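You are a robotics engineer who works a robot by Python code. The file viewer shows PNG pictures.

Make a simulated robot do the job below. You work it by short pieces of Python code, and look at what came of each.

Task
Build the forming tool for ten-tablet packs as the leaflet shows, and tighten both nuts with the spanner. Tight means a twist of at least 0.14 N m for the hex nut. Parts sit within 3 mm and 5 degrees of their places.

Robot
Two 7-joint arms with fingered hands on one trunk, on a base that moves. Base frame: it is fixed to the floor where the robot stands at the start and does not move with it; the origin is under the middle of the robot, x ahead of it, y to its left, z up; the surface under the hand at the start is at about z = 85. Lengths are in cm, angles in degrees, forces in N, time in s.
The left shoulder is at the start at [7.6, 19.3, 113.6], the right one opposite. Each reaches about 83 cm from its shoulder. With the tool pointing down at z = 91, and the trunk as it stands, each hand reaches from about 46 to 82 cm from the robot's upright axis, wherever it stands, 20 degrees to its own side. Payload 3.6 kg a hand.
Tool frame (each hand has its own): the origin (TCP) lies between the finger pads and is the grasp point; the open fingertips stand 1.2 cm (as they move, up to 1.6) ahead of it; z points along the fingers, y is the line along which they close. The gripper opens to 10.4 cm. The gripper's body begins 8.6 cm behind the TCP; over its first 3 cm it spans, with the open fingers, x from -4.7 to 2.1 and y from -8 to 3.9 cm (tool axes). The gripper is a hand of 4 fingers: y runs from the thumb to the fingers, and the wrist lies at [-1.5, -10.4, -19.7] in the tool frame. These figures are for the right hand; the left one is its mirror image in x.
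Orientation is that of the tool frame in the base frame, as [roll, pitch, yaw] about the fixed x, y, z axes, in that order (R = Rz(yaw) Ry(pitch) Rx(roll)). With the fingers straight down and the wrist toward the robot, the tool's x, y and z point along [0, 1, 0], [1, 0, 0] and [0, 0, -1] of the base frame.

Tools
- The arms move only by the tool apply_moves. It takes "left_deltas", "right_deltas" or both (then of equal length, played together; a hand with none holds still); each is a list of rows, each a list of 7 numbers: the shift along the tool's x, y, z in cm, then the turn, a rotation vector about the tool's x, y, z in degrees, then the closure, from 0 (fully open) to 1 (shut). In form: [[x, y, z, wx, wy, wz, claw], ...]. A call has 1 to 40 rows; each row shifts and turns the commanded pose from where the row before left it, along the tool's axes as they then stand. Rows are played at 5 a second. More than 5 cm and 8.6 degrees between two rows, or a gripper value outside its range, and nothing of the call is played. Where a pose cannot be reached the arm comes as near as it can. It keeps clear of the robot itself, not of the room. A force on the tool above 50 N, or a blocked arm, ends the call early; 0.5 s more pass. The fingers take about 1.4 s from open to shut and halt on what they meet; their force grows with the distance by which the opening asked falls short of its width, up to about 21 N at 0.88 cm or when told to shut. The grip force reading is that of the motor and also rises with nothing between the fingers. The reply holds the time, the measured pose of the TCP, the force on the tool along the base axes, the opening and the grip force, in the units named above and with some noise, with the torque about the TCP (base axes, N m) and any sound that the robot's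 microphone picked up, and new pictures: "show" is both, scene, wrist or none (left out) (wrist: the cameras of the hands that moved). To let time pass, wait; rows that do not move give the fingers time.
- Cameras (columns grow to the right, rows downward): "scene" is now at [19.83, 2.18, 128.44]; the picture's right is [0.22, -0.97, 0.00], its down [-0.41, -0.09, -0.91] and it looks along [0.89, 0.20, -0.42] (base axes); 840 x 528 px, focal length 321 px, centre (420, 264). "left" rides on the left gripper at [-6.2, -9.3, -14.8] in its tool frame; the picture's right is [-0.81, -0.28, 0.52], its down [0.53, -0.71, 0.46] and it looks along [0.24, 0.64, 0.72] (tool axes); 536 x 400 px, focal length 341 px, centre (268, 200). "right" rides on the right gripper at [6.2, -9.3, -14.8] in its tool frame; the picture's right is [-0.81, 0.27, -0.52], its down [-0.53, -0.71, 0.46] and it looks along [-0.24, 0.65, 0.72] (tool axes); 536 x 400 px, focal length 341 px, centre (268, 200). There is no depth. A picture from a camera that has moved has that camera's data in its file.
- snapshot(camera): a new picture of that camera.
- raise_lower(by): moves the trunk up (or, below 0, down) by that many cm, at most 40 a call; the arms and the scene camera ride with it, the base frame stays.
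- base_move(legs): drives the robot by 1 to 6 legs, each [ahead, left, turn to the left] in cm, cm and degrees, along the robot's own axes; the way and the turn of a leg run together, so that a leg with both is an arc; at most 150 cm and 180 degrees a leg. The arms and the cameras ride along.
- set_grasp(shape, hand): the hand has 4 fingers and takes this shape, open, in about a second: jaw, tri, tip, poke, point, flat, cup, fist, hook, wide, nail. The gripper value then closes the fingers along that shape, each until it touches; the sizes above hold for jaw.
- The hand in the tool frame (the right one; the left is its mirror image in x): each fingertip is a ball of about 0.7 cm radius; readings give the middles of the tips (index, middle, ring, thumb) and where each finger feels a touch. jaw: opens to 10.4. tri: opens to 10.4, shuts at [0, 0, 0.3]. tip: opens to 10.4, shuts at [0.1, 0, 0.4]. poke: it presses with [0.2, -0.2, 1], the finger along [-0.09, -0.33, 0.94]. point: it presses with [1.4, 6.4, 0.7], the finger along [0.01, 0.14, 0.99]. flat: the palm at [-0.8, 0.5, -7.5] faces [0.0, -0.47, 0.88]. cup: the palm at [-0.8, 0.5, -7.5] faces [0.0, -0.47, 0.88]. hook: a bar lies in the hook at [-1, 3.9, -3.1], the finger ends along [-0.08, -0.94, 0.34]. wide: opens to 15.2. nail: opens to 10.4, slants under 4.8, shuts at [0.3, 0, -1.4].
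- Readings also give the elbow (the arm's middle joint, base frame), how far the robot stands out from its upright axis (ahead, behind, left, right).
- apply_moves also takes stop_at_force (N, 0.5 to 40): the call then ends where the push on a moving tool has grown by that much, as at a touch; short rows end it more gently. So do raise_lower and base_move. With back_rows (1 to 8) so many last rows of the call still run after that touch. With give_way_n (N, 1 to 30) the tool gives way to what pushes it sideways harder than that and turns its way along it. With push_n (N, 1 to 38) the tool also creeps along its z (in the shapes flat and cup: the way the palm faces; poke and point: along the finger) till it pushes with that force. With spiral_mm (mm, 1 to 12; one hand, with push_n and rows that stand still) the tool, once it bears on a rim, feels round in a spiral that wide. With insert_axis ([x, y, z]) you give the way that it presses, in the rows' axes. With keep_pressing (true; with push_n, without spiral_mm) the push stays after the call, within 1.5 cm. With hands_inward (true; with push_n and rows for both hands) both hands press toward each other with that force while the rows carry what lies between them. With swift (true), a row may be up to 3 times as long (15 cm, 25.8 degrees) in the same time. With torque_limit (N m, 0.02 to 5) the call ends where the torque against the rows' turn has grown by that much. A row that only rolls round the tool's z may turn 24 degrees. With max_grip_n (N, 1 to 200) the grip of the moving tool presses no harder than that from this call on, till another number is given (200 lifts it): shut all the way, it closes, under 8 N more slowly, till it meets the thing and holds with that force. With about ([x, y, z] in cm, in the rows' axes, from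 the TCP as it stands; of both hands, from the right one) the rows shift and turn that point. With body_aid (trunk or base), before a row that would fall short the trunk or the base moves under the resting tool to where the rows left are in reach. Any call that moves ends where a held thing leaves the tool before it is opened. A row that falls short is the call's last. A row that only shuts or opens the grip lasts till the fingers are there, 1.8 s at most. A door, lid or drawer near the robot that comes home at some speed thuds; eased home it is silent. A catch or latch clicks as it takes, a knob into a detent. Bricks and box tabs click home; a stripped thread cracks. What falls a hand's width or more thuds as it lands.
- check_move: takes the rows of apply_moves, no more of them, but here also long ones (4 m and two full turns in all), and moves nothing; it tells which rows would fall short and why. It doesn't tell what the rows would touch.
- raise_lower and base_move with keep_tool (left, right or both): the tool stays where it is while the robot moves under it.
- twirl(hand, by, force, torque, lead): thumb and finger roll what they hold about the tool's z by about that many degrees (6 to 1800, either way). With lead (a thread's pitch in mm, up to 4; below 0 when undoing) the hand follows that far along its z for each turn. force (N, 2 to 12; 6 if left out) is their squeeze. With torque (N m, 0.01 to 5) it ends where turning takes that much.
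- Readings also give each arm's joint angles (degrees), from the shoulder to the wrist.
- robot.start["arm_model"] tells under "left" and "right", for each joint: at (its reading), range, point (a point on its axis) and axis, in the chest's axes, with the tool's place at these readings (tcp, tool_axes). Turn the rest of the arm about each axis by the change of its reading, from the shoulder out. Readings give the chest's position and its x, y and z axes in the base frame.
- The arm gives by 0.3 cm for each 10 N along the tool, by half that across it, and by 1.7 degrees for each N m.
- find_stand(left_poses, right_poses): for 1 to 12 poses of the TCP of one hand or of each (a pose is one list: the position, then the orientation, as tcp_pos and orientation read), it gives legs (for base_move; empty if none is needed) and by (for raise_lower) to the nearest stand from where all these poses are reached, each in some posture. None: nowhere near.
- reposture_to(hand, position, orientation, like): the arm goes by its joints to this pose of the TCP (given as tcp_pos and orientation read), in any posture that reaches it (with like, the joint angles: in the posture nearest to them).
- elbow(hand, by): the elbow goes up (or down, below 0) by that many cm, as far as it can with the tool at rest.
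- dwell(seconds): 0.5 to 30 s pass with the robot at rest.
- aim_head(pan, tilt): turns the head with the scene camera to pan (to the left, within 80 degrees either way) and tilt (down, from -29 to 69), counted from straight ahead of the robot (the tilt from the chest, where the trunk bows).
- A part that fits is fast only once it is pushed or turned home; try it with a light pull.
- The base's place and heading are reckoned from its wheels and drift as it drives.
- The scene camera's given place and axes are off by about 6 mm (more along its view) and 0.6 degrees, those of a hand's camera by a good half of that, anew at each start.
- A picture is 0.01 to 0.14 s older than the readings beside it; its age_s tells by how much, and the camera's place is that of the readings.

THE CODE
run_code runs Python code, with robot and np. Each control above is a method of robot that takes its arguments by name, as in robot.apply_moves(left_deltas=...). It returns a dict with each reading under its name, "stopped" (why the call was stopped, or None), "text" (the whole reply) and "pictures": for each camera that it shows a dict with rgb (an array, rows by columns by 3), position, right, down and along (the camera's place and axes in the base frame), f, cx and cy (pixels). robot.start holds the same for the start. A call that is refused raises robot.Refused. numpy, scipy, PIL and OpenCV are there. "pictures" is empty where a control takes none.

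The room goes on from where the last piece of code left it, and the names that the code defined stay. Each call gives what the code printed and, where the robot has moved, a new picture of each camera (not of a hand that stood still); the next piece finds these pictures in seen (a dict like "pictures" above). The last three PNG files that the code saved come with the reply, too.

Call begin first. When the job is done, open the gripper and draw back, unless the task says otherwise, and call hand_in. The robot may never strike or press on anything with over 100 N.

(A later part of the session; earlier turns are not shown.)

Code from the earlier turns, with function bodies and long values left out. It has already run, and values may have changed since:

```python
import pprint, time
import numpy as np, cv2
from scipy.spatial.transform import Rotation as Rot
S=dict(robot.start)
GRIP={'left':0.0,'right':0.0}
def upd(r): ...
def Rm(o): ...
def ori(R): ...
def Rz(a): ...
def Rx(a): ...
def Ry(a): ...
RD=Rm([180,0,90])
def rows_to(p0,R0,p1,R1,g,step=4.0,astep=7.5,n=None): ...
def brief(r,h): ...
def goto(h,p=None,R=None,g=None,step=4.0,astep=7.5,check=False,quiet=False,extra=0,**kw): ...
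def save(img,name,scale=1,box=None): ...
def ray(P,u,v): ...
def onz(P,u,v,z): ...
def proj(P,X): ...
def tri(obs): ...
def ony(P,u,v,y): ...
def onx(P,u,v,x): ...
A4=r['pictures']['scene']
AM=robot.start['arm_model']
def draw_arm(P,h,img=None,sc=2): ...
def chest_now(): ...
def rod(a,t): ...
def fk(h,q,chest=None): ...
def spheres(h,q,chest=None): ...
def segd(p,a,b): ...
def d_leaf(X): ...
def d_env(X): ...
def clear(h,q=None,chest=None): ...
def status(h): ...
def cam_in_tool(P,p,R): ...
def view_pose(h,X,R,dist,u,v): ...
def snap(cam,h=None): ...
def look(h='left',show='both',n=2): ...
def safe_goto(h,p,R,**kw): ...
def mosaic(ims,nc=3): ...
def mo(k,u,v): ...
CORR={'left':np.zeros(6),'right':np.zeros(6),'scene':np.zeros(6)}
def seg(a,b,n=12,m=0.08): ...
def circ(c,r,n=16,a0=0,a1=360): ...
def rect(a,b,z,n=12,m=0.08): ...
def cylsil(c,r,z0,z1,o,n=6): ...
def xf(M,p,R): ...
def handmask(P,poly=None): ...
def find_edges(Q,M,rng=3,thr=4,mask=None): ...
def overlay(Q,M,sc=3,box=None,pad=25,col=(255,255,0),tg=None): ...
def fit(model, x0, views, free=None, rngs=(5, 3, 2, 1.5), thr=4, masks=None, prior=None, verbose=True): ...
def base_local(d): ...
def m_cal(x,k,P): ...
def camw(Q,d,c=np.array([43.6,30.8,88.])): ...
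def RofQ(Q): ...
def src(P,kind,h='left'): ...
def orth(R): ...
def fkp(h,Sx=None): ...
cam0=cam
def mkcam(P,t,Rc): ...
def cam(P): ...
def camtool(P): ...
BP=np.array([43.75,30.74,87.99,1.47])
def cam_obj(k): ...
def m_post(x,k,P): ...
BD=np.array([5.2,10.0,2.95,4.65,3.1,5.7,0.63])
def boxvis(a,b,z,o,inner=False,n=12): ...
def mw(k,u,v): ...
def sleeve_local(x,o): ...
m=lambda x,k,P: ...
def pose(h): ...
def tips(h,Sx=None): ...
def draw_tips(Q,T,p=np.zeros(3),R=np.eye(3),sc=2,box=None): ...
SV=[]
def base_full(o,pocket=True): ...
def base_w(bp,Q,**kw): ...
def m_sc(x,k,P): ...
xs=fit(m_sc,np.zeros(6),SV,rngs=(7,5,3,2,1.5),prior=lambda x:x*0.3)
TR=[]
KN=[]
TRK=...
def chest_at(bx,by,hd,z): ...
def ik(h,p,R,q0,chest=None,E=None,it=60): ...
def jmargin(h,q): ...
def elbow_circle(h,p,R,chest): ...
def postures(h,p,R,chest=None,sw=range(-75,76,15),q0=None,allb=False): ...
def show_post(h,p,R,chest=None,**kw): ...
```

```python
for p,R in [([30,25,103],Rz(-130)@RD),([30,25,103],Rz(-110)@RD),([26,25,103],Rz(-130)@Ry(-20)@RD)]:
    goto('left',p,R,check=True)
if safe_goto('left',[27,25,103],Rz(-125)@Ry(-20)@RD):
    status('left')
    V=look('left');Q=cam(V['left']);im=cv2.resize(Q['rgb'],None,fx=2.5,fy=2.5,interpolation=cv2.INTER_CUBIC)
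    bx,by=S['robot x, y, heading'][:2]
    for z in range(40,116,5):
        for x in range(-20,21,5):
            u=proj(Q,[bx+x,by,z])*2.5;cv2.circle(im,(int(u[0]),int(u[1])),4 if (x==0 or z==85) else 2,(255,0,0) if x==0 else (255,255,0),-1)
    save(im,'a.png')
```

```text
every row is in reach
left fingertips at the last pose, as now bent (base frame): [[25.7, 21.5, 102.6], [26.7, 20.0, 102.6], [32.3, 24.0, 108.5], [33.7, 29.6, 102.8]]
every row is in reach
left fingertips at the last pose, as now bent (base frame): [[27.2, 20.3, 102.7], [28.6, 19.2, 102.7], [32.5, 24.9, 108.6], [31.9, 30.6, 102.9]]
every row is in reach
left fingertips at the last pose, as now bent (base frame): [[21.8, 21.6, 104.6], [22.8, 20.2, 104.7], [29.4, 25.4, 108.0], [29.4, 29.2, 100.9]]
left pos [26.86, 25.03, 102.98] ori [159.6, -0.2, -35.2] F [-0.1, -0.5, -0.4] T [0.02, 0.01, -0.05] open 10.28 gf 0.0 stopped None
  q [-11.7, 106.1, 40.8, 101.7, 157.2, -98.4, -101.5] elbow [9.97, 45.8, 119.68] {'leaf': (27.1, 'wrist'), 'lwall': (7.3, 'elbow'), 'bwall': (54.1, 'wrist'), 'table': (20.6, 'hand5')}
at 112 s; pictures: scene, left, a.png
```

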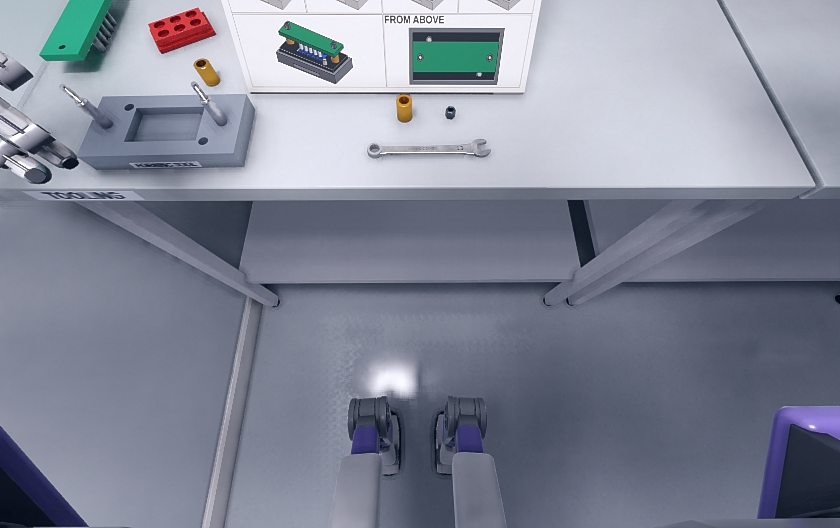

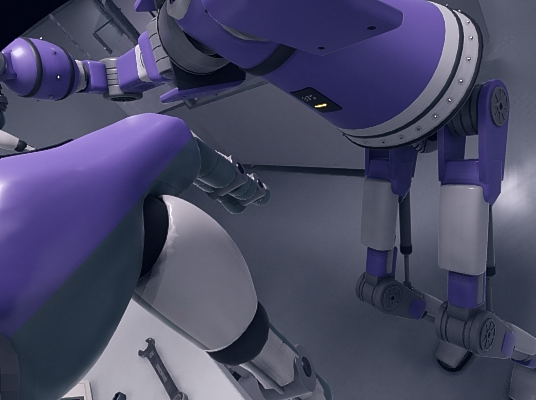

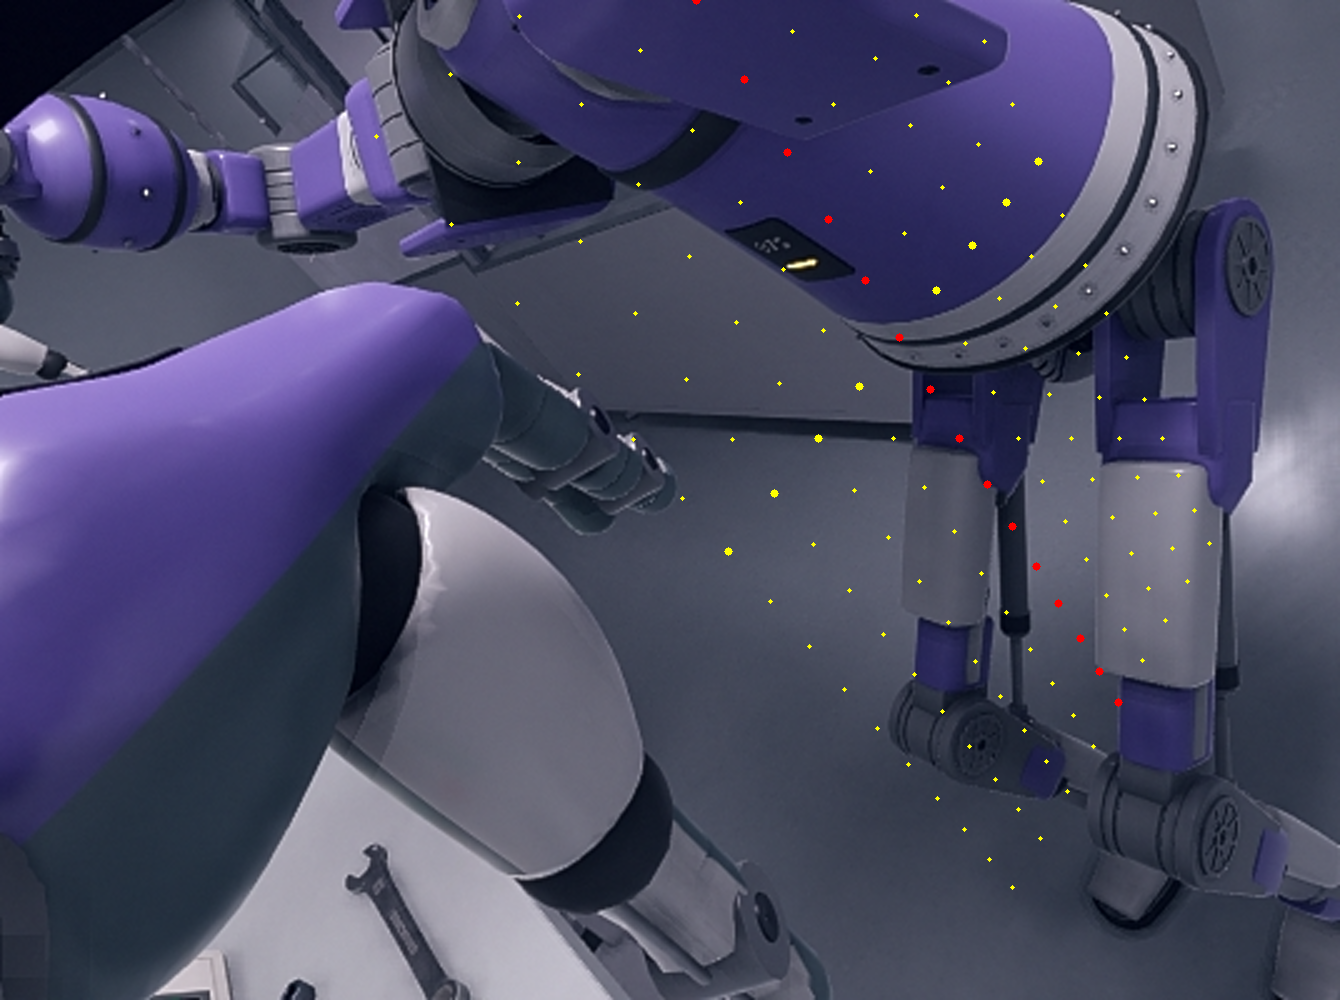

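```python
safe_goto('left',[36,30,112],Rz(-60)@RD);status('left')
q_ref=np.array(S['left_joint angles'])
t0=time.time();res_=[]
for (bx,by,hd) in [(26,0,0),(26,4,-15),(26,8,-30),(26,14,-30),(25,16,-45),(25,22,-45)]:
  for z in [110,115,120]:
    ch=chest_at(bx,by,hd,z)
    for tilt in [0,15,30]:
        R=Rz(7.4)@Ry(tilt)@Rz(-90)@RD
        p=np.array([77.8,4.3,86.4])-R@[0,0,0.35]
        L=[]
        for s,q in postures('left',p,R,ch,sw=range(-30,61,15),q0=[0,110,60,60,120,-60,-60]):
            c=clear('left',q,ch);L.append((s,min(v[0] for k,v in c.items() if k!='table'),round(jmargin('left',q).min())))
        print((bx,by,hd,z),tilt,L)
print(time.time()-t0)
```

```text
left pos [35.92, 30.05, 112.08] ori [-179.8, 0.0, 30.1] F [-0.6, -1.1, -0.1] T [-0.05, -0.04, -0.01] open 10.28 gf 0.1 stopped None
  q [9.4, 101.7, 45.8, 100.9, 128.9, -81.8, -36.7] elbow [6.58, 46.29, 120.76] {'leaf': (26.4, 'hand3'), 'lwall': (6.7, 'elbow'), 'bwall': (55.8, 'hand3'), 'table': (30.4, 'hand3')}
(26, 0, 0, 110) 0 [(-30, -0.5, -20), (-15, -1.1, -8), (0, -2.0, 6), (15, -3.1, 6), (30, -4.3, 1), (45, -3.9, -7), (60, -2.8, -16)]
(26, 0, 0, 110) 15 [(-30, 2.1, -16), (-15, 1.9, -6), (0, 1.1, 2), (15, 0.2, 0), (30, -1.0, -4), (45, -1.3, -10), (60, -0.7, -18)]
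(26, 0, 0, 110) 30 [(-30, 0.1, -13), (-15, 1.2, -6), (0, 1.4, -5), (15, 0.7, -6), (30, -0.6, -10), (45, -1.9, -15), (60, -1.4, -21)]
(26, 0, 0, 115) 0 [(-30, -1.8, -27), (-15, -2.2, -16), (0, -2.8, -3), (15, -3.7, 4), (30, -4.1, -1), (45, -3.0, -8), (60, -2.1, -17)]
(26, 0, 0, 115) 15 [(-30, 0.4, -23), (-15, 0.8, -14), (0, 0.2, -3), (15, -0.6, -2), (30, -1.2, -6), (45, -0.7, -12), (60, -0.2, -19)]
(26, 0, 0, 115) 30 [(-30, -1.4, -19), (-15, -0.4, -13), (0, -0.3, -9), (15, -0.8, -10), (30, -1.7, -13), (45, -1.9, -17), (60, -0.8, -23)]
(26, 0, 0, 120) 0 [(-30, -3.2, -35), (-15, -3.4, -24), (0, -3.8, -12), (15, -4.4, 0), (30, -3.9, -3), (45, -2.5, -10), (60, -1.7, -19)]
(26, 0, 0, 120) 15 [(-30, -1.6, -30), (-15, -0.9, -22), (0, -1.1, -12), (15, -1.7, -5), (30, -1.4, -9), (45, -0.5, -14), (60, -0.1, -21)]
(26, 0, 0, 120) 30 [(-30, -4.0, -25), (-15, -3.2, -20), (0, -2.9, -14), (15, -2.9, -15), (30, -3.0, -18), (45, -2.0, -21), (60, -1.3, -26)]
(26, 4, -15, 110) 0 [(-30, 0.6, -31), (-15, 0.6, -16), (0, -0.2, 5), (15, -1.4, 23), (30, -2.4, 16), (45, -2.2, 6), (60, -1.4, -5)]
(26, 4, -15, 110) 15 [(-30, 3.5, -27), (-15, 3.6, -14), (0, 2.8, 4), (15, 1.7, 19), (30, 0.9, 13), (45, 0.7, -7), (60, 0.9, -5)]
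(26, 4, -15, 110) 30 [(-30, 2.0, -24), (-15, 3.4, -13), (0, 4.2, 1), (15, 4.2, 14), (30, 2.8, 3), (45, 1.9, -14), (60, 2.0, -6)]
(26, 4, -15, 115) 0 [(-30, -0.1, -40), (-15, -0.3, -26), (0, -0.9, -6), (15, -1.8, 14), (30, -2.0, 15), (45, -1.3, 6), (60, -0.6, -5)]
(26, 4, -15, 115) 15 [(-30, 3.0, -35), (-15, 2.6, -23), (0, 2.0, -7), (15, 1.3, 10), (30, 1.0, 12), (45, 1.3, -7), (60, 1.7, -5)]
(26, 4, -15, 115) 30 [(-30, 2.2, -30), (-15, 3.6, -21), (0, 4.1, -8), (15, 3.1, 4), (30, 2.4, 4), (45, 2.3, -13), (60, 2.8, -7)]
(26, 4, -15, 120) 0 [(-30, -1.5, -48), (-15, -1.5, -35), (0, -1.8, -17), (15, -2.3, 1), (30, -1.8, 13), (45, -0.7, 4), (60, -0.1, -6)]
(26, 4, -15, 120) 15 [(-30, 1.7, -42), (-15, 1.4, -31), (0, 1.0, -17), (15, 0.8, -3), (30, 1.0, 10), (45, 1.5, -8), (60, 2.1, -6)]
(26, 4, -15, 120) 30 [(-30, 1.3, -36), (-15, 2.2, -28), (0, 2.2, -18), (15, 1.7, -7), (30, 1.6, 2), (45, 2.1, -13), (60, 3.0, -8)]
(26, 8, -30, 110) 0 [(-30, 0.6, -53), (-15, 0.6, -39), (0, 0.6, 0), (15, -0.2, 25), (30, -1.0, 25), (45, -0.9, 15), (60, -0.4, 4)]
(26, 8, -30, 110) 15 [(-30, 3.0, -47), (-15, 4.8, -33), (0, 4.0, -2), (15, 2.9, 34), (30, 2.2, 19), (45, 2.0, -6), (60, 2.3, 1)]
(26, 8, -30, 110) 30 [(-30, 1.8, -42), (-15, 3.3, -29), (0, 4.2, -5), (15, 4.2, 22), (30, 4.2, 5), (45, 3.6, -14), (60, 3.6, 1)]
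(26, 8, -30, 115) 0 [(-30, 0.6, -62), (-15, 0.6, -50), (0, 0.4, -19), (15, -0.4, 23), (30, -0.5, 29), (45, 0.2, 18), (60, 0.6, 6)]
(26, 8, -30, 115) 15 [(-30, 4.2, -55), (-15, 3.9, -43), (0, 3.3, -17), (15, 2.7, 15), (30, 2.5, 21), (45, 2.7, -5), (60, 3.2, 3)]
(26, 8, -30, 115) 30 [(-30, 2.9, -49), (-15, 4.2, -38), (0, 4.2, -18), (15, 4.2, 6), (30, 4.2, 6), (45, 4.2, -13), (60, 4.2, 1)]
(26, 8, -30, 120) 0 [(-30, -0.2, 34), (-15, -0.1, 34), (0, -0.4, 34), (15, -0.6, 34), (30, -0.2, 4), (45, 0.6, -14), (60, 0.6, -26)]
(26, 8, -30, 120) 15 [(-30, 2.9, -61), (-15, 2.8, -50), (0, 2.5, -30), (15, 2.3, -3), (30, 2.6, 17), (45, 3.2, -7), (60, 3.8, 5)]
(26, 8, -30, 120) 30 [(-30, 3.4, -54), (-15, 4.2, -44), (0, 4.2, -29), (15, 4.2, -10), (30, 4.2, 6), (45, 4.2, -13), (60, 4.2, 1)]
(26, 14, -30, 110) 0 [(-30, 0.6, -39), (-15, 0.6, -23), (0, 0.6, 4), (15, 0.6, 29), (30, 0.4, 21), (45, 0.0, 10), (60, 0.1, -1)]
(26, 14, -30, 110) 15 [(-30, 5.2, -36), (-15, 5.2, -21), (0, 5.2, 2), (15, 4.3, 26), (30, 3.4, 21), (45, 2.9, -5), (60, 2.7, 0)]
(26, 14, -30, 110) 30 [(-30, 4.2, -33), (-15, 4.2, -20), (0, 4.2, -1), (15, 4.2, 18), (30, 4.2, 4), (45, 4.2, -16), (60, 4.2, 1)]
(26, 14, -30, 115) 0 [(-30, 0.6, -48), (-15, 0.6, -33), (0, 0.6, -9), (15, 0.6, 16), (30, 0.6, 21), (45, 0.6, 11), (60, 0.6, -1)]
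(26, 14, -30, 115) 15 [(-30, 5.2, -44), (-15, 5.1, -31), (0, 4.5, -10), (15, 4.0, 12), (30, 3.6, 20), (45, 3.5, -6), (60, 3.6, 1)]
(26, 14, -30, 115) 30 [(-30, 4.2, -40), (-15, 4.2, -28), (0, 4.2, -12), (15, 4.2, 5), (30, 4.2, 5), (45, 4.2, -16), (60, 4.2, 1)]
(26, 14, -30, 120) 0 [(-30, 0.6, -56), (-15, 0.6, -42), (0, 0.6, -22), (15, 0.6, 1), (30, 0.6, 18), (45, 0.6, 10), (60, 0.6, -1)]
(26, 14, -30, 120) 15 [(-30, 4.0, -51), (-15, 3.9, -39), (0, 3.7, -22), (15, 3.5, -2), (30, 3.5, 13), (45, 3.7, -8), (60, 4.0, 0)]
(26, 14, -30, 120) 30 [(-30, 4.2, -46), (-15, 4.2, -36), (0, 4.2, -22), (15, 4.2, -8), (30, 4.2, 5), (45, 4.2, -16), (60, 4.2, 0)]
(25, 16, -45, 110) 0 [(-30, 0.6, 23), (-15, 0.6, 23), (0, 0.6, 23), (15, 0.6, -104), (30, 0.4, -100), (45, 0.2, -101), (60, 0.4, -105)]
(25, 16, -45, 110) 15 [(-30, 3.9, -66), (-15, 5.2, -62), (0, 5.2, -22), (15, 4.3, 35), (30, 3.5, 22), (45, 3.1, -5), (60, 3.1, 4)]
(25, 16, -45, 110) 30 [(-30, 3.2, -60), (-15, 4.2, -53), (0, 4.2, -22), (15, 4.2, 23), (30, 4.2, 5), (45, 4.2, -15), (60, 3.8, 3)]
(25, 16, -45, 115) 0 [(-30, 0.6, 26), (-15, 0.6, 26), (0, 0.6, 26), (15, 0.6, 4), (30, 0.6, -23), (45, 0.6, -32), (60, 0.6, -25)]
(25, 16, -45, 115) 15 [(-30, 5.2, 38), (-15, 5.2, 38), (0, 4.6, 38), (15, 4.1, 19), (30, 3.8, -15), (45, 3.9, -29), (60, 4.1, -27)]
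(25, 16, -45, 115) 30 [(-30, 4.2, -65), (-15, 4.2, -59), (0, 4.2, -37), (15, 4.2, 7), (30, 4.2, 7), (45, 4.2, -15), (60, 4.2, 4)]
(25, 16, -45, 120) 0 [(-30, 0.6, 32), (-15, 0.6, 32), (0, 0.6, 32), (15, 0.6, 32), (30, 0.6, -8), (45, 0.6, -24), (60, 0.6, -29)]
(25, 16, -45, 120) 15 [(-30, 4.2, 43), (-15, 4.2, 44), (0, 3.9, 44), (15, 3.9, 42), (30, 4.0, 1), (45, 4.4, -19), (60, 4.8, -31)]
(25, 16, -45, 120) 30 [(-30, 4.2, 37), (-15, 4.2, 48), (0, 4.2, 41), (15, 4.2, 26), (30, 4.2, 7), (45, 4.2, -15), (60, 4.2, -24)]
(25, 22, -45, 110) 0 [(-30, 0.6, -51), (-15, 0.6, -37), (0, 0.6, 0), (15, 0.6, 28), (30, 0.6, 28), (45, 0.6, 16), (60, 0.6, 4)]
(25, 22, -45, 110) 15 [(-30, 5.2, -48), (-15, 5.2, -35), (0, 5.2, -3), (15, 5.2, 35), (30, 4.6, 25), (45, 3.9, -4), (60, 3.5, 5)]
(25, 22, -45, 110) 30 [(-30, 4.2, -45), (-15, 4.2, -33), (0, 4.2, -7), (15, 4.2, 24), (30, 4.2, 5), (45, 4.2, -15), (60, 4.2, 6)]
(25, 22, -45, 115) 0 [(-30, 0.6, -60), (-15, 0.6, -48), (0, 0.6, -18), (15, 0.6, 22), (30, 0.6, 29), (45, 0.6, 18), (60, 0.6, 8)]
(25, 22, -45, 115) 15 [(-30, 5.2, -56), (-15, 5.2, -44), (0, 5.2, -19), (15, 5.2, 15), (30, 4.8, 27), (45, 4.5, -5), (60, 4.4, 8)]
(25, 22, -45, 115) 30 [(-30, 4.2, -52), (-15, 4.2, -41), (0, 4.2, -21), (15, 4.2, 6), (30, 4.2, 5), (45, 4.2, -15), (60, 4.2, 7)]
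(25, 22, -45, 120) 0 [(-30, 0.6, -67), (-15, 0.6, -55), (0, 0.6, -31), (15, 0.6, 1), (30, 0.6, 23), (45, 0.6, 18), (60, 0.6, 7)]
(25, 22, -45, 120) 15 [(-30, 5.2, -62), (-15, 5.2, -51), (0, 5.0, -31), (15, 4.9, -4), (30, 4.8, 17), (45, 4.8, -7), (60, 4.9, 9)]
(25, 22, -45, 120) 30 [(-30, 4.2, -56), (-15, 4.2, -47), (0, 4.2, -31), (15, 4.2, -11), (30, 4.2, 5), (45, 4.2, -14), (60, 4.2, 8)]
3.415645122528076
at 114 s; pictures: scene, left
```

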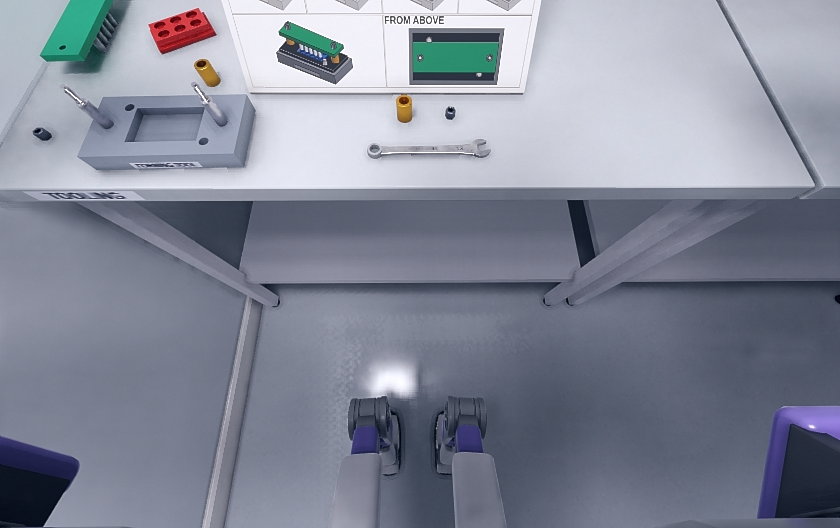

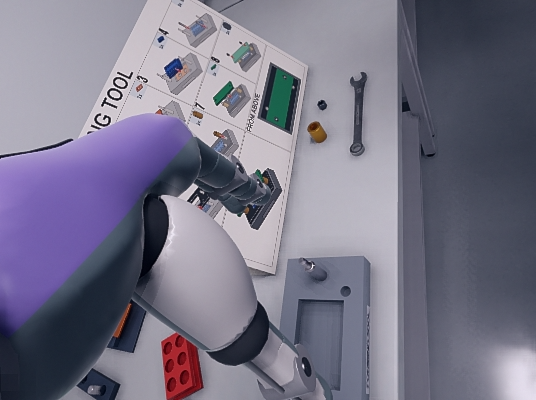

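```python
for (bx,by,hd,z) in [(26,14,-30,112),(26,10,-15,112),(26,16,-15,112),(26,20,-30,112)]:
    ch=chest_at(bx,by,hd,z);print((bx,by,hd,z))
    for n,p,yaw in [('shim',[84.7,31,87],-85),('shim up',[84.7,31,100],-85),('shimh',[84.7,31,87],5),('frame',[86,21,87],-88),('frame up',[84,34,102],-88),('pin1',[87,41.4,88],-30),('pin2',[80.7,42,88],-30),('green',[65.4,49.5,88.5],90),('green',[65.4,49.5,88.5],-90)]:
        R=Rz(yaw)@RD;L=[]
        for s,q in postures('left',p,R,ch,sw=range(-15,61,15),q0=[0,110,60,60,120,-60,-60]):
            c=clear('left',q,ch);L.append((s,min(v[0] for k,v in c.items() if k!='table'),round(jmargin('left',q).min())))
        print('  ',n,yaw,L)
```

```text
(26, 14, -30, 112)
   shim -85 [(-15, 0.6, 38), (0, -0.2, 46), (15, 0.3, -64), (30, 2.0, -87), (45, 4.8, -98), (60, 6.1, -106)]
   shim up -85 [(-15, 0.5, 29), (0, 0.1, -48), (15, 1.1, -71), (30, 3.2, -78), (45, 6.4, -85), (60, 6.6, -92)]
   shimh 5 [(-15, -0.5, 17), (0, -1.5, 17), (15, -0.7, -47), (30, 1.6, -77), (45, 5.4, -90), (60, 5.4, -98)]
   frame -88 [(-15, 4.7, -51), (0, 3.9, -16), (15, 4.6, 36), (30, 4.8, 18), (45, 4.8, -3), (60, 4.8, -5)]
   frame up -88 [(-15, 0.1, 23), (0, -0.2, -54), (15, 0.8, -66), (30, 2.9, -74), (45, 6.0, -82), (60, 6.8, -89)]
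   pin1 -30 [(-15, -2.8, 41), (0, -3.6, 17), (15, -3.2, -17), (30, -1.6, -47), (45, 1.2, -68), (60, 2.7, -84)]
   pin2 -30 [(-15, -3.8, 29), (0, -4.8, 14), (15, -4.4, -10), (30, -2.8, -34), (45, -0.0, -54), (60, 3.8, -72)]
   green 90 [(-15, -3.7, -11), (0, -4.9, 0), (15, -4.4, -11), (30, -2.4, -33), (45, 1.0, -53), (60, 4.4, -70)]
   green -90 [(-15, -5.9, 17), (0, -6.1, 12), (15, -6.1, -5), (30, -5.8, -22), (45, -5.8, -39), (60, -5.8, -56)]
(26, 10, -15, 112)
   shim -85 [(-15, 2.7, -29), (0, 2.0, -4), (15, 2.4, 24), (30, 4.0, 14), (45, 6.1, -4), (60, 6.1, -8)]
   shim up -85 [(-15, 2.7, 5), (0, 2.4, 32), (15, 3.2, 22), (30, 5.0, 8), (45, 6.6, -8), (60, 6.6, -8)]
   shimh 5 [(-15, 0.8, -49), (0, -0.1, -11), (15, 0.6, 26), (30, 2.9, 26), (45, 5.4, 19), (60, 5.4, 6)]
   frame -88 [(-15, 4.8, -18), (0, 4.8, 0), (15, 4.8, 19), (30, 4.8, 15), (45, 4.8, -5), (60, 4.8, -6)]
   frame up -88 [(-15, 2.3, 12), (0, 2.1, 30), (15, 2.9, 19), (30, 4.7, 6), (45, 6.8, -9), (60, 6.8, -9)]
   pin1 -30 [(-15, -1.5, -70), (0, -2.3, -44), (15, -1.9, 49), (30, -0.3, 38), (45, 2.3, 14), (60, 2.7, -6)]
   pin2 -30 [(-15, -3.2, 37), (0, -4.1, 26), (15, -3.7, -41), (30, -2.1, -72), (45, 0.7, -87), (60, 4.4, -97)]
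   green 90 [(-15, -3.5, -10), (0, -4.6, 1), (15, -4.1, -32), (30, -2.0, -62), (45, 1.6, -78), (60, 4.4, -89)]
   green -90 [(-15, -5.9, 17), (0, -6.2, 15), (15, -6.1, -15), (30, -5.8, -42), (45, -5.8, -63), (60, -5.8, -80)]
(26, 16, -15, 112)
   shim -85 [(-15, -1.6, -24), (0, -2.4, -2), (15, -1.8, 22), (30, -0.1, 16), (45, 2.7, -4), (60, 6.1, -6)]
   shim up -85 [(-15, -1.5, 4), (0, -1.9, 28), (15, -1.2, 24), (30, 0.7, 9), (45, 3.7, -8), (60, 6.6, -7)]
   shimh 5 [(-15, -2.3, -32), (0, -3.1, -3), (15, -2.3, 25), (30, 0.1, 24), (45, 4.0, 13), (60, 5.4, 1)]
   frame -88 [(-15, 3.9, -14), (0, 3.3, 2), (15, 3.9, 17), (30, 4.8, 14), (45, 4.8, -4), (60, 4.8, -5)]
   frame up -88 [(-15, -2.3, 10), (0, -2.7, 34), (15, -1.8, 21), (30, 0.1, 7), (45, 3.0, -9), (60, 6.6, -8)]
   pin1 -30 [(-15, -6.6, -57), (0, -7.4, -18), (15, -6.9, 44), (30, -5.1, 35), (45, -2.1, 24), (60, 1.9, -10)]
   pin2 -30 [(-15, -8.6, 29), (0, -9.6, 29), (15, -9.1, -65), (30, -7.1, -84), (45, -3.9, -94), (60, 0.2, -101)]
   green 90 [(-15, -8.5, -18), (0, -9.6, -5), (15, -8.9, -68), (30, -6.4, -85), (45, -2.4, -92), (60, 2.9, -98)]
   green -90 [(-15, -9.9, 24), (0, -10.7, 15), (15, -10.5, -18), (30, -9.1, -46), (45, -6.9, -66), (60, -5.8, -82)]
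(26, 20, -30, 112)
   shim -85 [(-15, -3.8, 42), (0, -4.6, 46), (15, -4.4, -1), (30, -2.1, -104), (45, 1.1, -107), (60, 5.2, -111)]
   shim up -85 [(-15, -3.9, -10), (0, -4.2, 38), (15, -3.3, 25), (30, -1.1, 10), (45, 2.2, -7), (60, 6.5, -6)]
   shimh 5 [(-15, -3.6, 17), (0, -4.4, 17), (15, -3.5, -107), (30, -1.0, -103), (45, 3.1, -104), (60, 5.4, -108)]
   frame -88 [(-15, 1.6, -35), (0, 0.9, -6), (15, 1.6, 29), (30, 3.6, 21), (45, 4.8, -2), (60, 4.8, -3)]
   frame up -88 [(-15, -4.7, 30), (0, -4.9, 34), (15, -4.0, 21), (30, -1.8, 7), (45, 1.5, -9), (60, 5.7, -7)]
   pin1 -30 [(-15, -8.0, 34), (0, -8.9, 19), (15, -8.4, -26), (30, -6.5, -58), (45, -3.3, -77), (60, 0.9, -90)]
   pin2 -30 [(-15, -9.4, 21), (0, -10.4, 15), (15, -10.0, -15), (30, -8.0, -41), (45, -4.8, -62), (60, -1.6, -75)]
   green 90 [(-15, -9.2, -19), (0, -10.3, -6), (15, -9.7, -19), (30, -7.3, -47), (45, -3.2, -66), (60, 2.1, -81)]
   green -90 [(-15, -9.7, 23), (0, -10.6, 12), (15, -10.4, -6), (30, -9.1, -25), (45, -6.9, -42), (60, -5.9, -60)]
at 114 s; pictures: none, as the robot has not moved
```

```python
def ik2(h,p,R,chest,s,q0):
    C=elbow_circle(h,np.array(p,float),R,chest)
    if C is None:return None
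    best=None
    for qq in (q0,[0,110,60,60,120,-60,-60],[40,80,0,80,90,-70,0],[-20,120,70,60,110,-60,0]):
        q,e=ik(h,np.array(p,float),R,qq,chest,C(s),it=40)
        if e<0.1 and (best is None or jmargin(h,q).min()>jmargin(h,best).min()):best=q
        if best is not None and jmargin(h,best).min()>3:break
    return best
def survey(stands,items,sw=(0,15,30,45)):
    for (bx,by,hd,z) in stands:
        ch=chest_at(bx,by,hd,z);print((bx,by,hd,z))
        for n,p,R in items:
            if np.isscalar(R):R=Rz(R)@RD
            L=[]
            for s in sw:
                q=ik2('left',p,R,ch,s,[0,110,60,60,120,-60,-60])
                if q is None:continue
                c=clear('left',q,ch);L.append((s,min(v[0] for k,v in c.items() if k!='table'),round(jmargin('left',q).min())))
            print('  ',n,L)
survey([(26,2,-15,112),(26,2,-30,112),(26,-3,-30,112),(26,0,0,112)],[('shim',[84.7,31,87],-85),('shim up',[84.7,31,100],-85),('shimh',[84.7,31,87],5),('frame',[86,21,87],-88),('frame up',[84,34,102],-88),('pin1',[87,41.4,88],-10),('pin2',[80.7,42,88],-10)])
```

```text
(26, 2, -15, 112)
   shim [(0, 6.1, 38), (15, 6.1, 24), (30, 6.1, 12), (45, 6.1, -4)]
   shim up [(0, 6.6, 28), (15, 6.6, 20), (30, 6.6, 6), (45, 6.6, -8)]
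   shimh [(0, 5.4, 11), (15, 5.4, 31), (30, 5.4, 31), (45, 5.3, 24)]
   frame [(0, 4.8, 43), (15, 4.8, 21), (30, 4.8, 13), (45, 4.8, -5)]
   frame up [(0, 6.8, 21), (15, 6.8, 18), (30, 6.8, 5), (45, 6.8, -8)]
   pin1 [(0, 2.8, 54), (15, 2.8, 50), (30, 2.8, 40), (45, 2.8, 30)]
   pin2 [(0, 3.5, 20), (15, 3.8, -26), (30, 5.2, -58), (45, 7.6, 28)]
(26, 2, -30, 112)
   shim [(0, 6.1, 31), (15, 6.1, -25), (30, 6.1, -64), (45, 6.1, -84)]
   shim up [(0, 6.6, -36), (15, 6.6, -56), (30, 6.6, 6), (45, 6.6, -7)]
   shimh [(0, 5.4, 17), (15, 5.4, -14), (30, 5.4, -42), (45, 4.8, 24)]
   frame [(0, 4.8, 43), (15, 4.8, -9), (30, 4.8, -93), (45, 4.8, -4)]
   frame up [(0, 6.8, -43), (15, 6.8, -59), (30, 6.8, 6), (45, 6.8, -7)]
   pin1 [(0, 2.8, 15), (15, 2.8, -10), (30, 2.8, -34), (45, 2.8, -55)]
   pin2 [(0, 7.2, 13), (15, 7.3, -6), (30, 8.0, -26), (45, 8.7, -44)]
(26, -3, -30, 112)
   shim [(0, 6.1, 30), (15, 6.1, -20), (30, 6.1, -61), (45, 6.1, -83)]
   shim up [(0, 6.6, -38), (15, 6.6, -57), (30, 6.6, -70), (45, 6.6, -7)]
   shimh [(0, 5.0, 16), (15, 4.9, -10), (30, 4.4, -35), (45, 3.7, 24)]
   frame [(0, 4.8, 38), (15, 4.8, -49), (30, 4.8, -84), (45, 4.8, -3)]
   frame up [(0, 6.8, -52), (15, 6.8, -64), (30, 6.8, 6), (45, 6.8, -6)]
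   pin1 [(0, 2.8, 15), (15, 2.8, -8), (30, 2.8, -31), (45, 2.8, -52)]
   pin2 [(0, 8.8, 13), (15, 8.8, -5), (30, 8.8, -23), (45, 8.8, -41)]
(26, 0, 0, 112)
   shim [(0, 6.1, 34), (15, 6.1, 12), (30, 6.1, 10), (45, 6.1, -6)]
   shim up [(0, 6.6, 15), (15, 6.6, 13), (30, 6.6, 6), (45, 6.6, -8)]
   shimh [(0, 5.4, 42), (15, 5.4, 24), (30, 5.4, 23), (45, 5.0, 13)]
   frame [(0, 4.8, 40), (15, 4.8, 8), (30, 4.8, 5), (45, 4.8, -6)]
   frame up [(0, 6.8, 13), (15, 6.8, 12), (30, 6.8, 6), (45, 6.8, -8)]
   pin1 [(0, 2.8, 56), (15, 2.8, 24), (30, 2.8, 27), (45, 2.8, 19)]
   pin2 [(0, 3.6, 50), (15, 3.9, 43), (30, 5.4, 34), (45, 7.7, 24)]
at 114 s; pictures: none, as the robot has not moved
```

```python
HELD={'left':[],'right':[]}
def spheres2(h,q,chest):
    L=spheres(h,q,chest);p,R,_,_=fk(h,q,chest)
    for t in tips(h):L+=[(p+R@t,0.8,'tip'),(p+R@(t*[1,1.15,1]+[0,0,-3]),1.5,'fing')]
    for t,r in HELD[h]:L.append((p+R@np.array(t),r,'held'))
    return L
def clear(h,q=None,chest=None):
    if q is None:q=S[h+'_joint angles']
    if chest is None:chest=chest_now()
    best={}
    for X,r,n in spheres2(h,q,chest):
        for k,d in d_env(X).items():
            if k not in best or d-r<best[k][0]: best[k]=(round(float(d-r),1),n)
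    return best
def drive(x,y,hd,turn_first=False,go=True,minc=2.0):
    bx,by,h0=S['robot x, y, heading'];c,Rc=chest_now();b0=np.array([bx,by,0]);b1=np.array([x,y,0.])
    path=[(b0,h0+(hd-h0)*t) for t in np.linspace(0,1,6)]+[(b0+(b1-b0)*t,hd) for t in np.linspace(0,1,15)] if turn_first else [(b0+(b1-b0)*t,h0) for t in np.linspace(0,1,15)]+[(b1,h0+(hd-h0)*t) for t in np.linspace(0,1,6)]
    worst={}
    for b,a in path:
        T=Rz(a-h0);ch=(b+T@(c-b0),T@Rc)
        for h in('left','right'):
            for k,v in clear(h,None,ch).items():
                if (h,k) not in worst or v<worst[h,k]:worst[h,k]=v
    print('drive clearance',{k:v for k,v in worst.items() if v[0]<12})
    if min(v[0] for v in worst.values())<minc: print('NOT DRIVEN');return None
    if not go:return
    d=Rz(-(hd if turn_first else h0))@(b1-b0);legs=[[float(d[0]),float(d[1]),0]]
    if abs(hd-h0)>0.5: legs=[[0,0,float(hd-h0)]]+legs if turn_first else legs+[[0,0,float(hd-h0)]]
    r=upd(robot.base_move(legs=legs));print('base',r['robot x, y, heading'],r['stopped'],[l for l in r['text'].split('\n') if 'sound' in l or 'bump' in l or 'heard' in l]);return r
safe_goto('right',[22,-46,108],Rz(-20)@RD);status('right')
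upd(robot.raise_lower(by=-2.5,keep_tool='both'))
safe_goto('left',[42,36,106],Rz(-55)@RD);status('left')
upd(robot.aim_head(pan=30,tilt=45))
drive(25,0,-10,turn_first=False,go=False);drive(25,0,-10,turn_first=True,go=False)
```

```text
right pos [21.86, -45.99, 108.1] ori [179.8, -0.3, 69.6] F [-0.2, 0.0, -0.6] T [0.0, -0.02, 0.01] open 10.37 gf 0.1 stopped None
  q [144.5, 117.3, -69.7, 136.7, -90.4, 97.2, -143.8] elbow [-10.06, -51.27, 109.57] {'leaf': (42.2, 'tip'), 'lwall': (81.9, 'up'), 'bwall': (67.6, 'fing'), 'table': (23.3, 'tip')}
left pos [42.05, 36.1, 105.71] ori [-179.8, 0.0, 35.1] F [0.2, -0.5, -0.5] T [0.0, 0.0, -0.01] open 10.28 gf 0.1 stopped None
  q [0.8, 106.6, 42.1, 84.9, 131.0, -76.4, -49.4] elbow [9.23, 45.84, 119.24] {'leaf': (17.2, 'fing'), 'lwall': (7.5, 'fore'), 'bwall': (49.5, 'fing'), 'table': (19.6, 'tip')}
drive clearance {('left', 'leaf'): (8.1, 'fing'), ('left', 'lwall'): (4.3, 'elbow')}
drive clearance {('left', 'leaf'): (-1.2, 'fing'), ('left', 'lwall'): (7.4, 'elbow')}
NOT DRIVEN
at 119 s; pictures: scene, right, left
```

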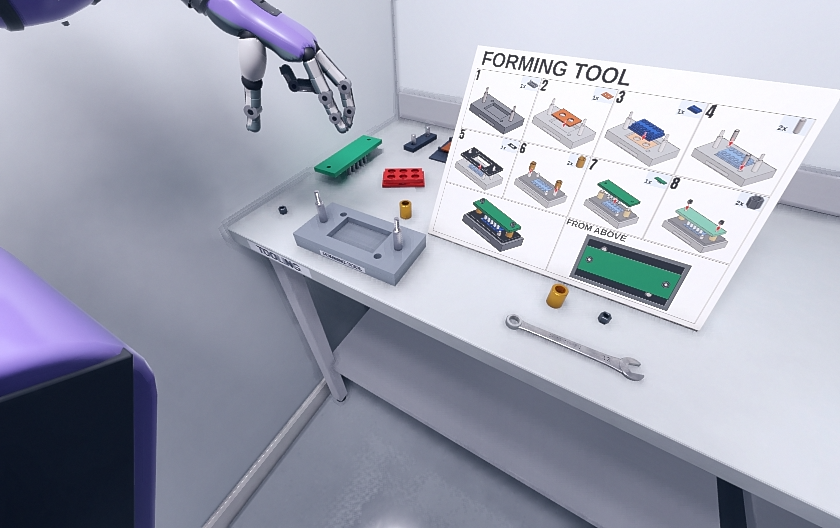

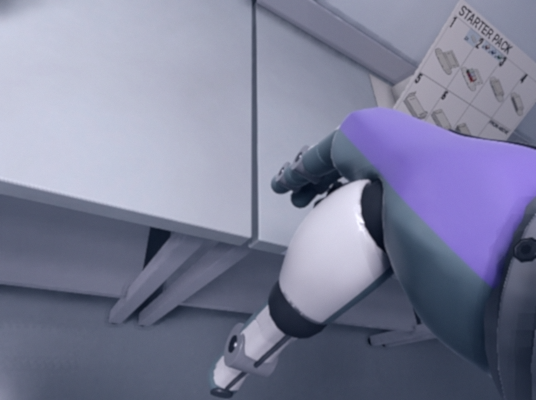

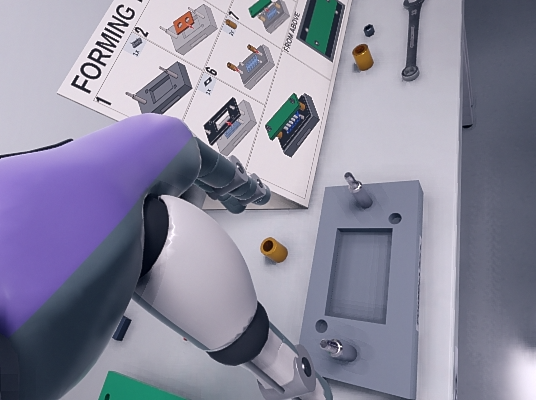

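```python
drive(25,-1,-10);status('left');print(pose('left')[0])
V=look();F1=V['left'];save(F1,'a.png',2.5)
```

```text
drive clearance {('left', 'leaf'): (7.5, 'fing'), ('left', 'lwall'): (5.3, 'elbow')}
base [25.66, -0.96, -9.6] None []
  q [0.9, 106.6, 42.1, 85.0, 131.0, -76.5, -49.2] elbow [48.74, 44.7, 119.46] {'leaf': (11.7, 'hand3'), 'lwall': (8.4, 'elbow'), 'bwall': (11.8, 'hand3'), 'table': (19.5, 'tip')}
[ 80.08  29.7  105.79]
at 123 s; pictures: scene, right, left, a.png
```

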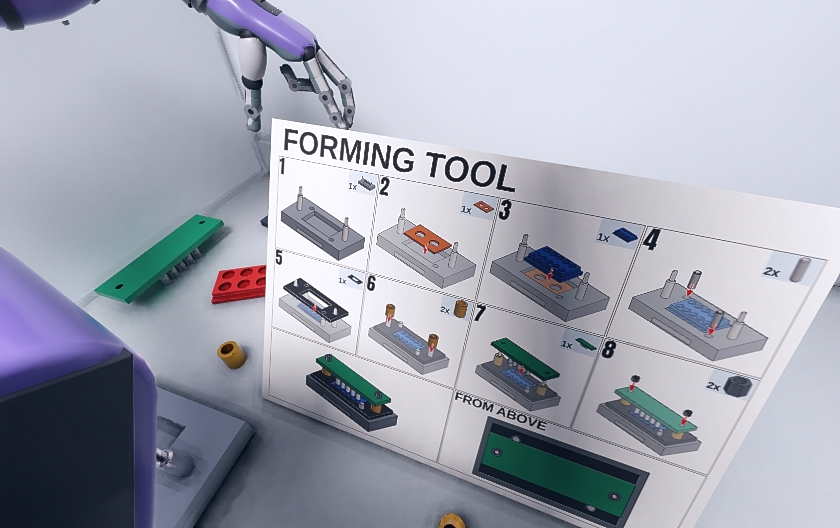

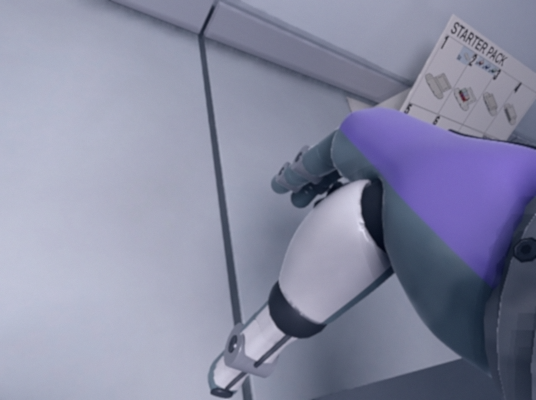

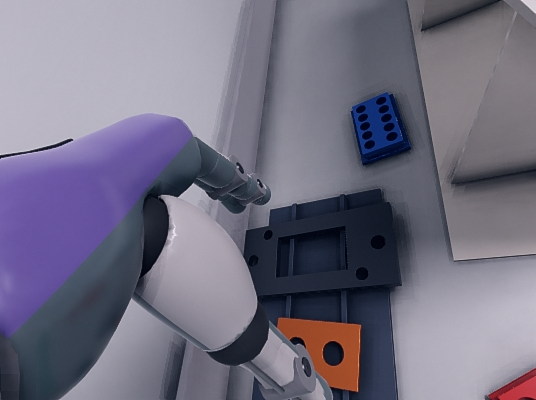

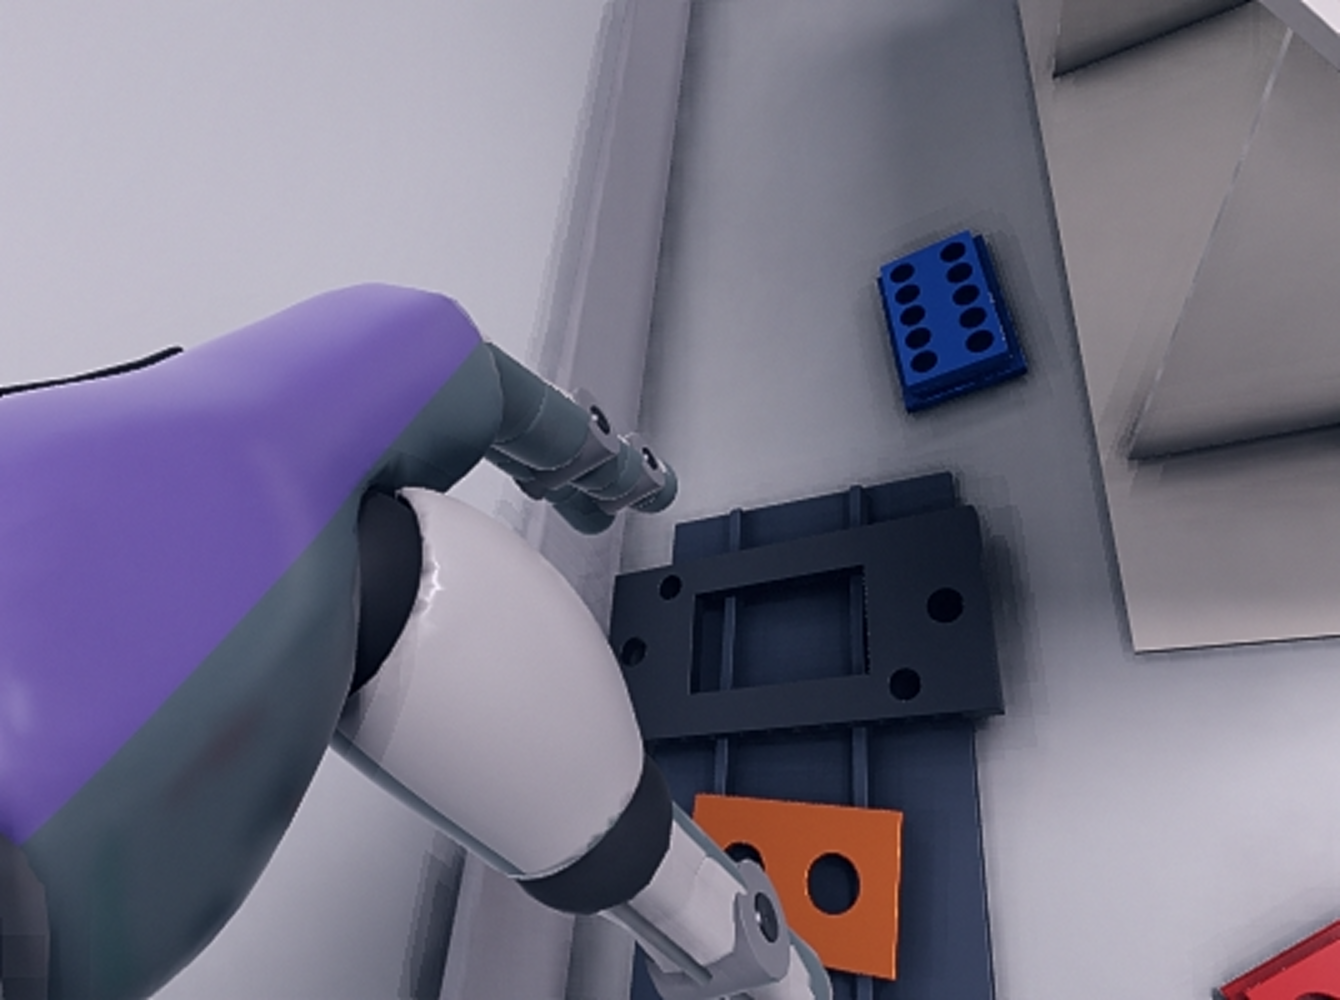

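```python
def mv(h,p,R=None,g=None,seg_cm=6,seg_deg=25,minc=1.0,quiet=True,ignore=('table',),**kw):
    p=np.array(p,float);p0,R0=pose(h)
    if R is None:R=R0
    rv=Rot.from_matrix(R0.T@R).as_rotvec(degrees=True)
    t=robot.check_move(**{h+'_deltas':rows_to(p0,R0,p,R,GRIP[h])[:40]})['text']
    if 'every row' not in t: print('NOT OK',p,ori(R),t.split('\n')[0]);return None
    n=int(max(1,np.ceil(np.linalg.norm(p-p0)/seg_cm),np.ceil(np.linalg.norm(rv)/seg_deg)))
    W=[(p0+(p-p0)*i/n,R0@Rot.from_rotvec(rv*i/n,degrees=True).as_matrix()) for i in range(1,n+1)]
    for i in range(n):
        q=np.array(S[h+'_joint angles'])
        for pi,Ri in W[i:]:
            q,e=ik(h,pi,Ri,q,it=15);c={k:v for k,v in clear(h,q).items() if k not in ignore}
            if min(c.values())[0]<minc: print('CLEARANCE',pi,c);return None
        r=goto(h,*W[i],g=g,quiet=True,**kw)
        if r['stopped']: print('STOPPED',r['stopped']);brief(r,h);return None
    if not quiet: brief(r,h)
    return r
FV=[F1]
for tgt,yaw,d,u,v in [([85,30,87],-80,28,385,250),([85,30,87],-50,26,390,240),([85,27,87],-15,30,400,220),([86,21,87],-75,28,400,220)]:
    R=Rz(yaw)@RD;p=view_pose('left',tgt,R,d,u,v);print(p)
    if mv('left',p,R):
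        FV.append(look(show='wrist')['left']);status('left')
save(mosaic(FV[1:],2),'a.png',1.6)
```

```text
[89.64 33.24 97.58]
  q [-37.8, 128.9, 54.0, 35.4, 150.5, -89.1, -90.8] elbow [61.23, 36.21, 116.88] {'leaf': (8.9, 'elbow'), 'lwall': (10.4, 'wrist'), 'bwall': (2.9, 'wrist'), 'table': (11.5, 'tip')}
[88.26 35.27 95.59]
  q [-29.8, 110.3, 55.2, 66.1, 131.8, -62.8, -55.5] elbow [53.82, 42.91, 116.3] {'leaf': (14.6, 'fore'), 'lwall': (9.2, 'fore'), 'bwall': (2.9, 'fing'), 'table': (9.3, 'tip')}
[82.5  35.3  98.74]
  q [-7.7, 91.6, 50.8, 100.0, 88.9, -64.0, 6.8] elbow [45.45, 46.97, 112.84] {'leaf': (6.7, 'hand4'), 'lwall': (6.1, 'elbow'), 'bwall': (6.8, 'fing'), 'table': (12.4, 'tip')}
[92.1  26.4  96.97]
CLEARANCE [92.1  26.4  96.97] {'leaf': (7.5, 'elbow'), 'lwall': (16.9, 'fore'), 'bwall': (0.1, 'hand3')}
at 131 s; pictures: scene, left, a.png
```

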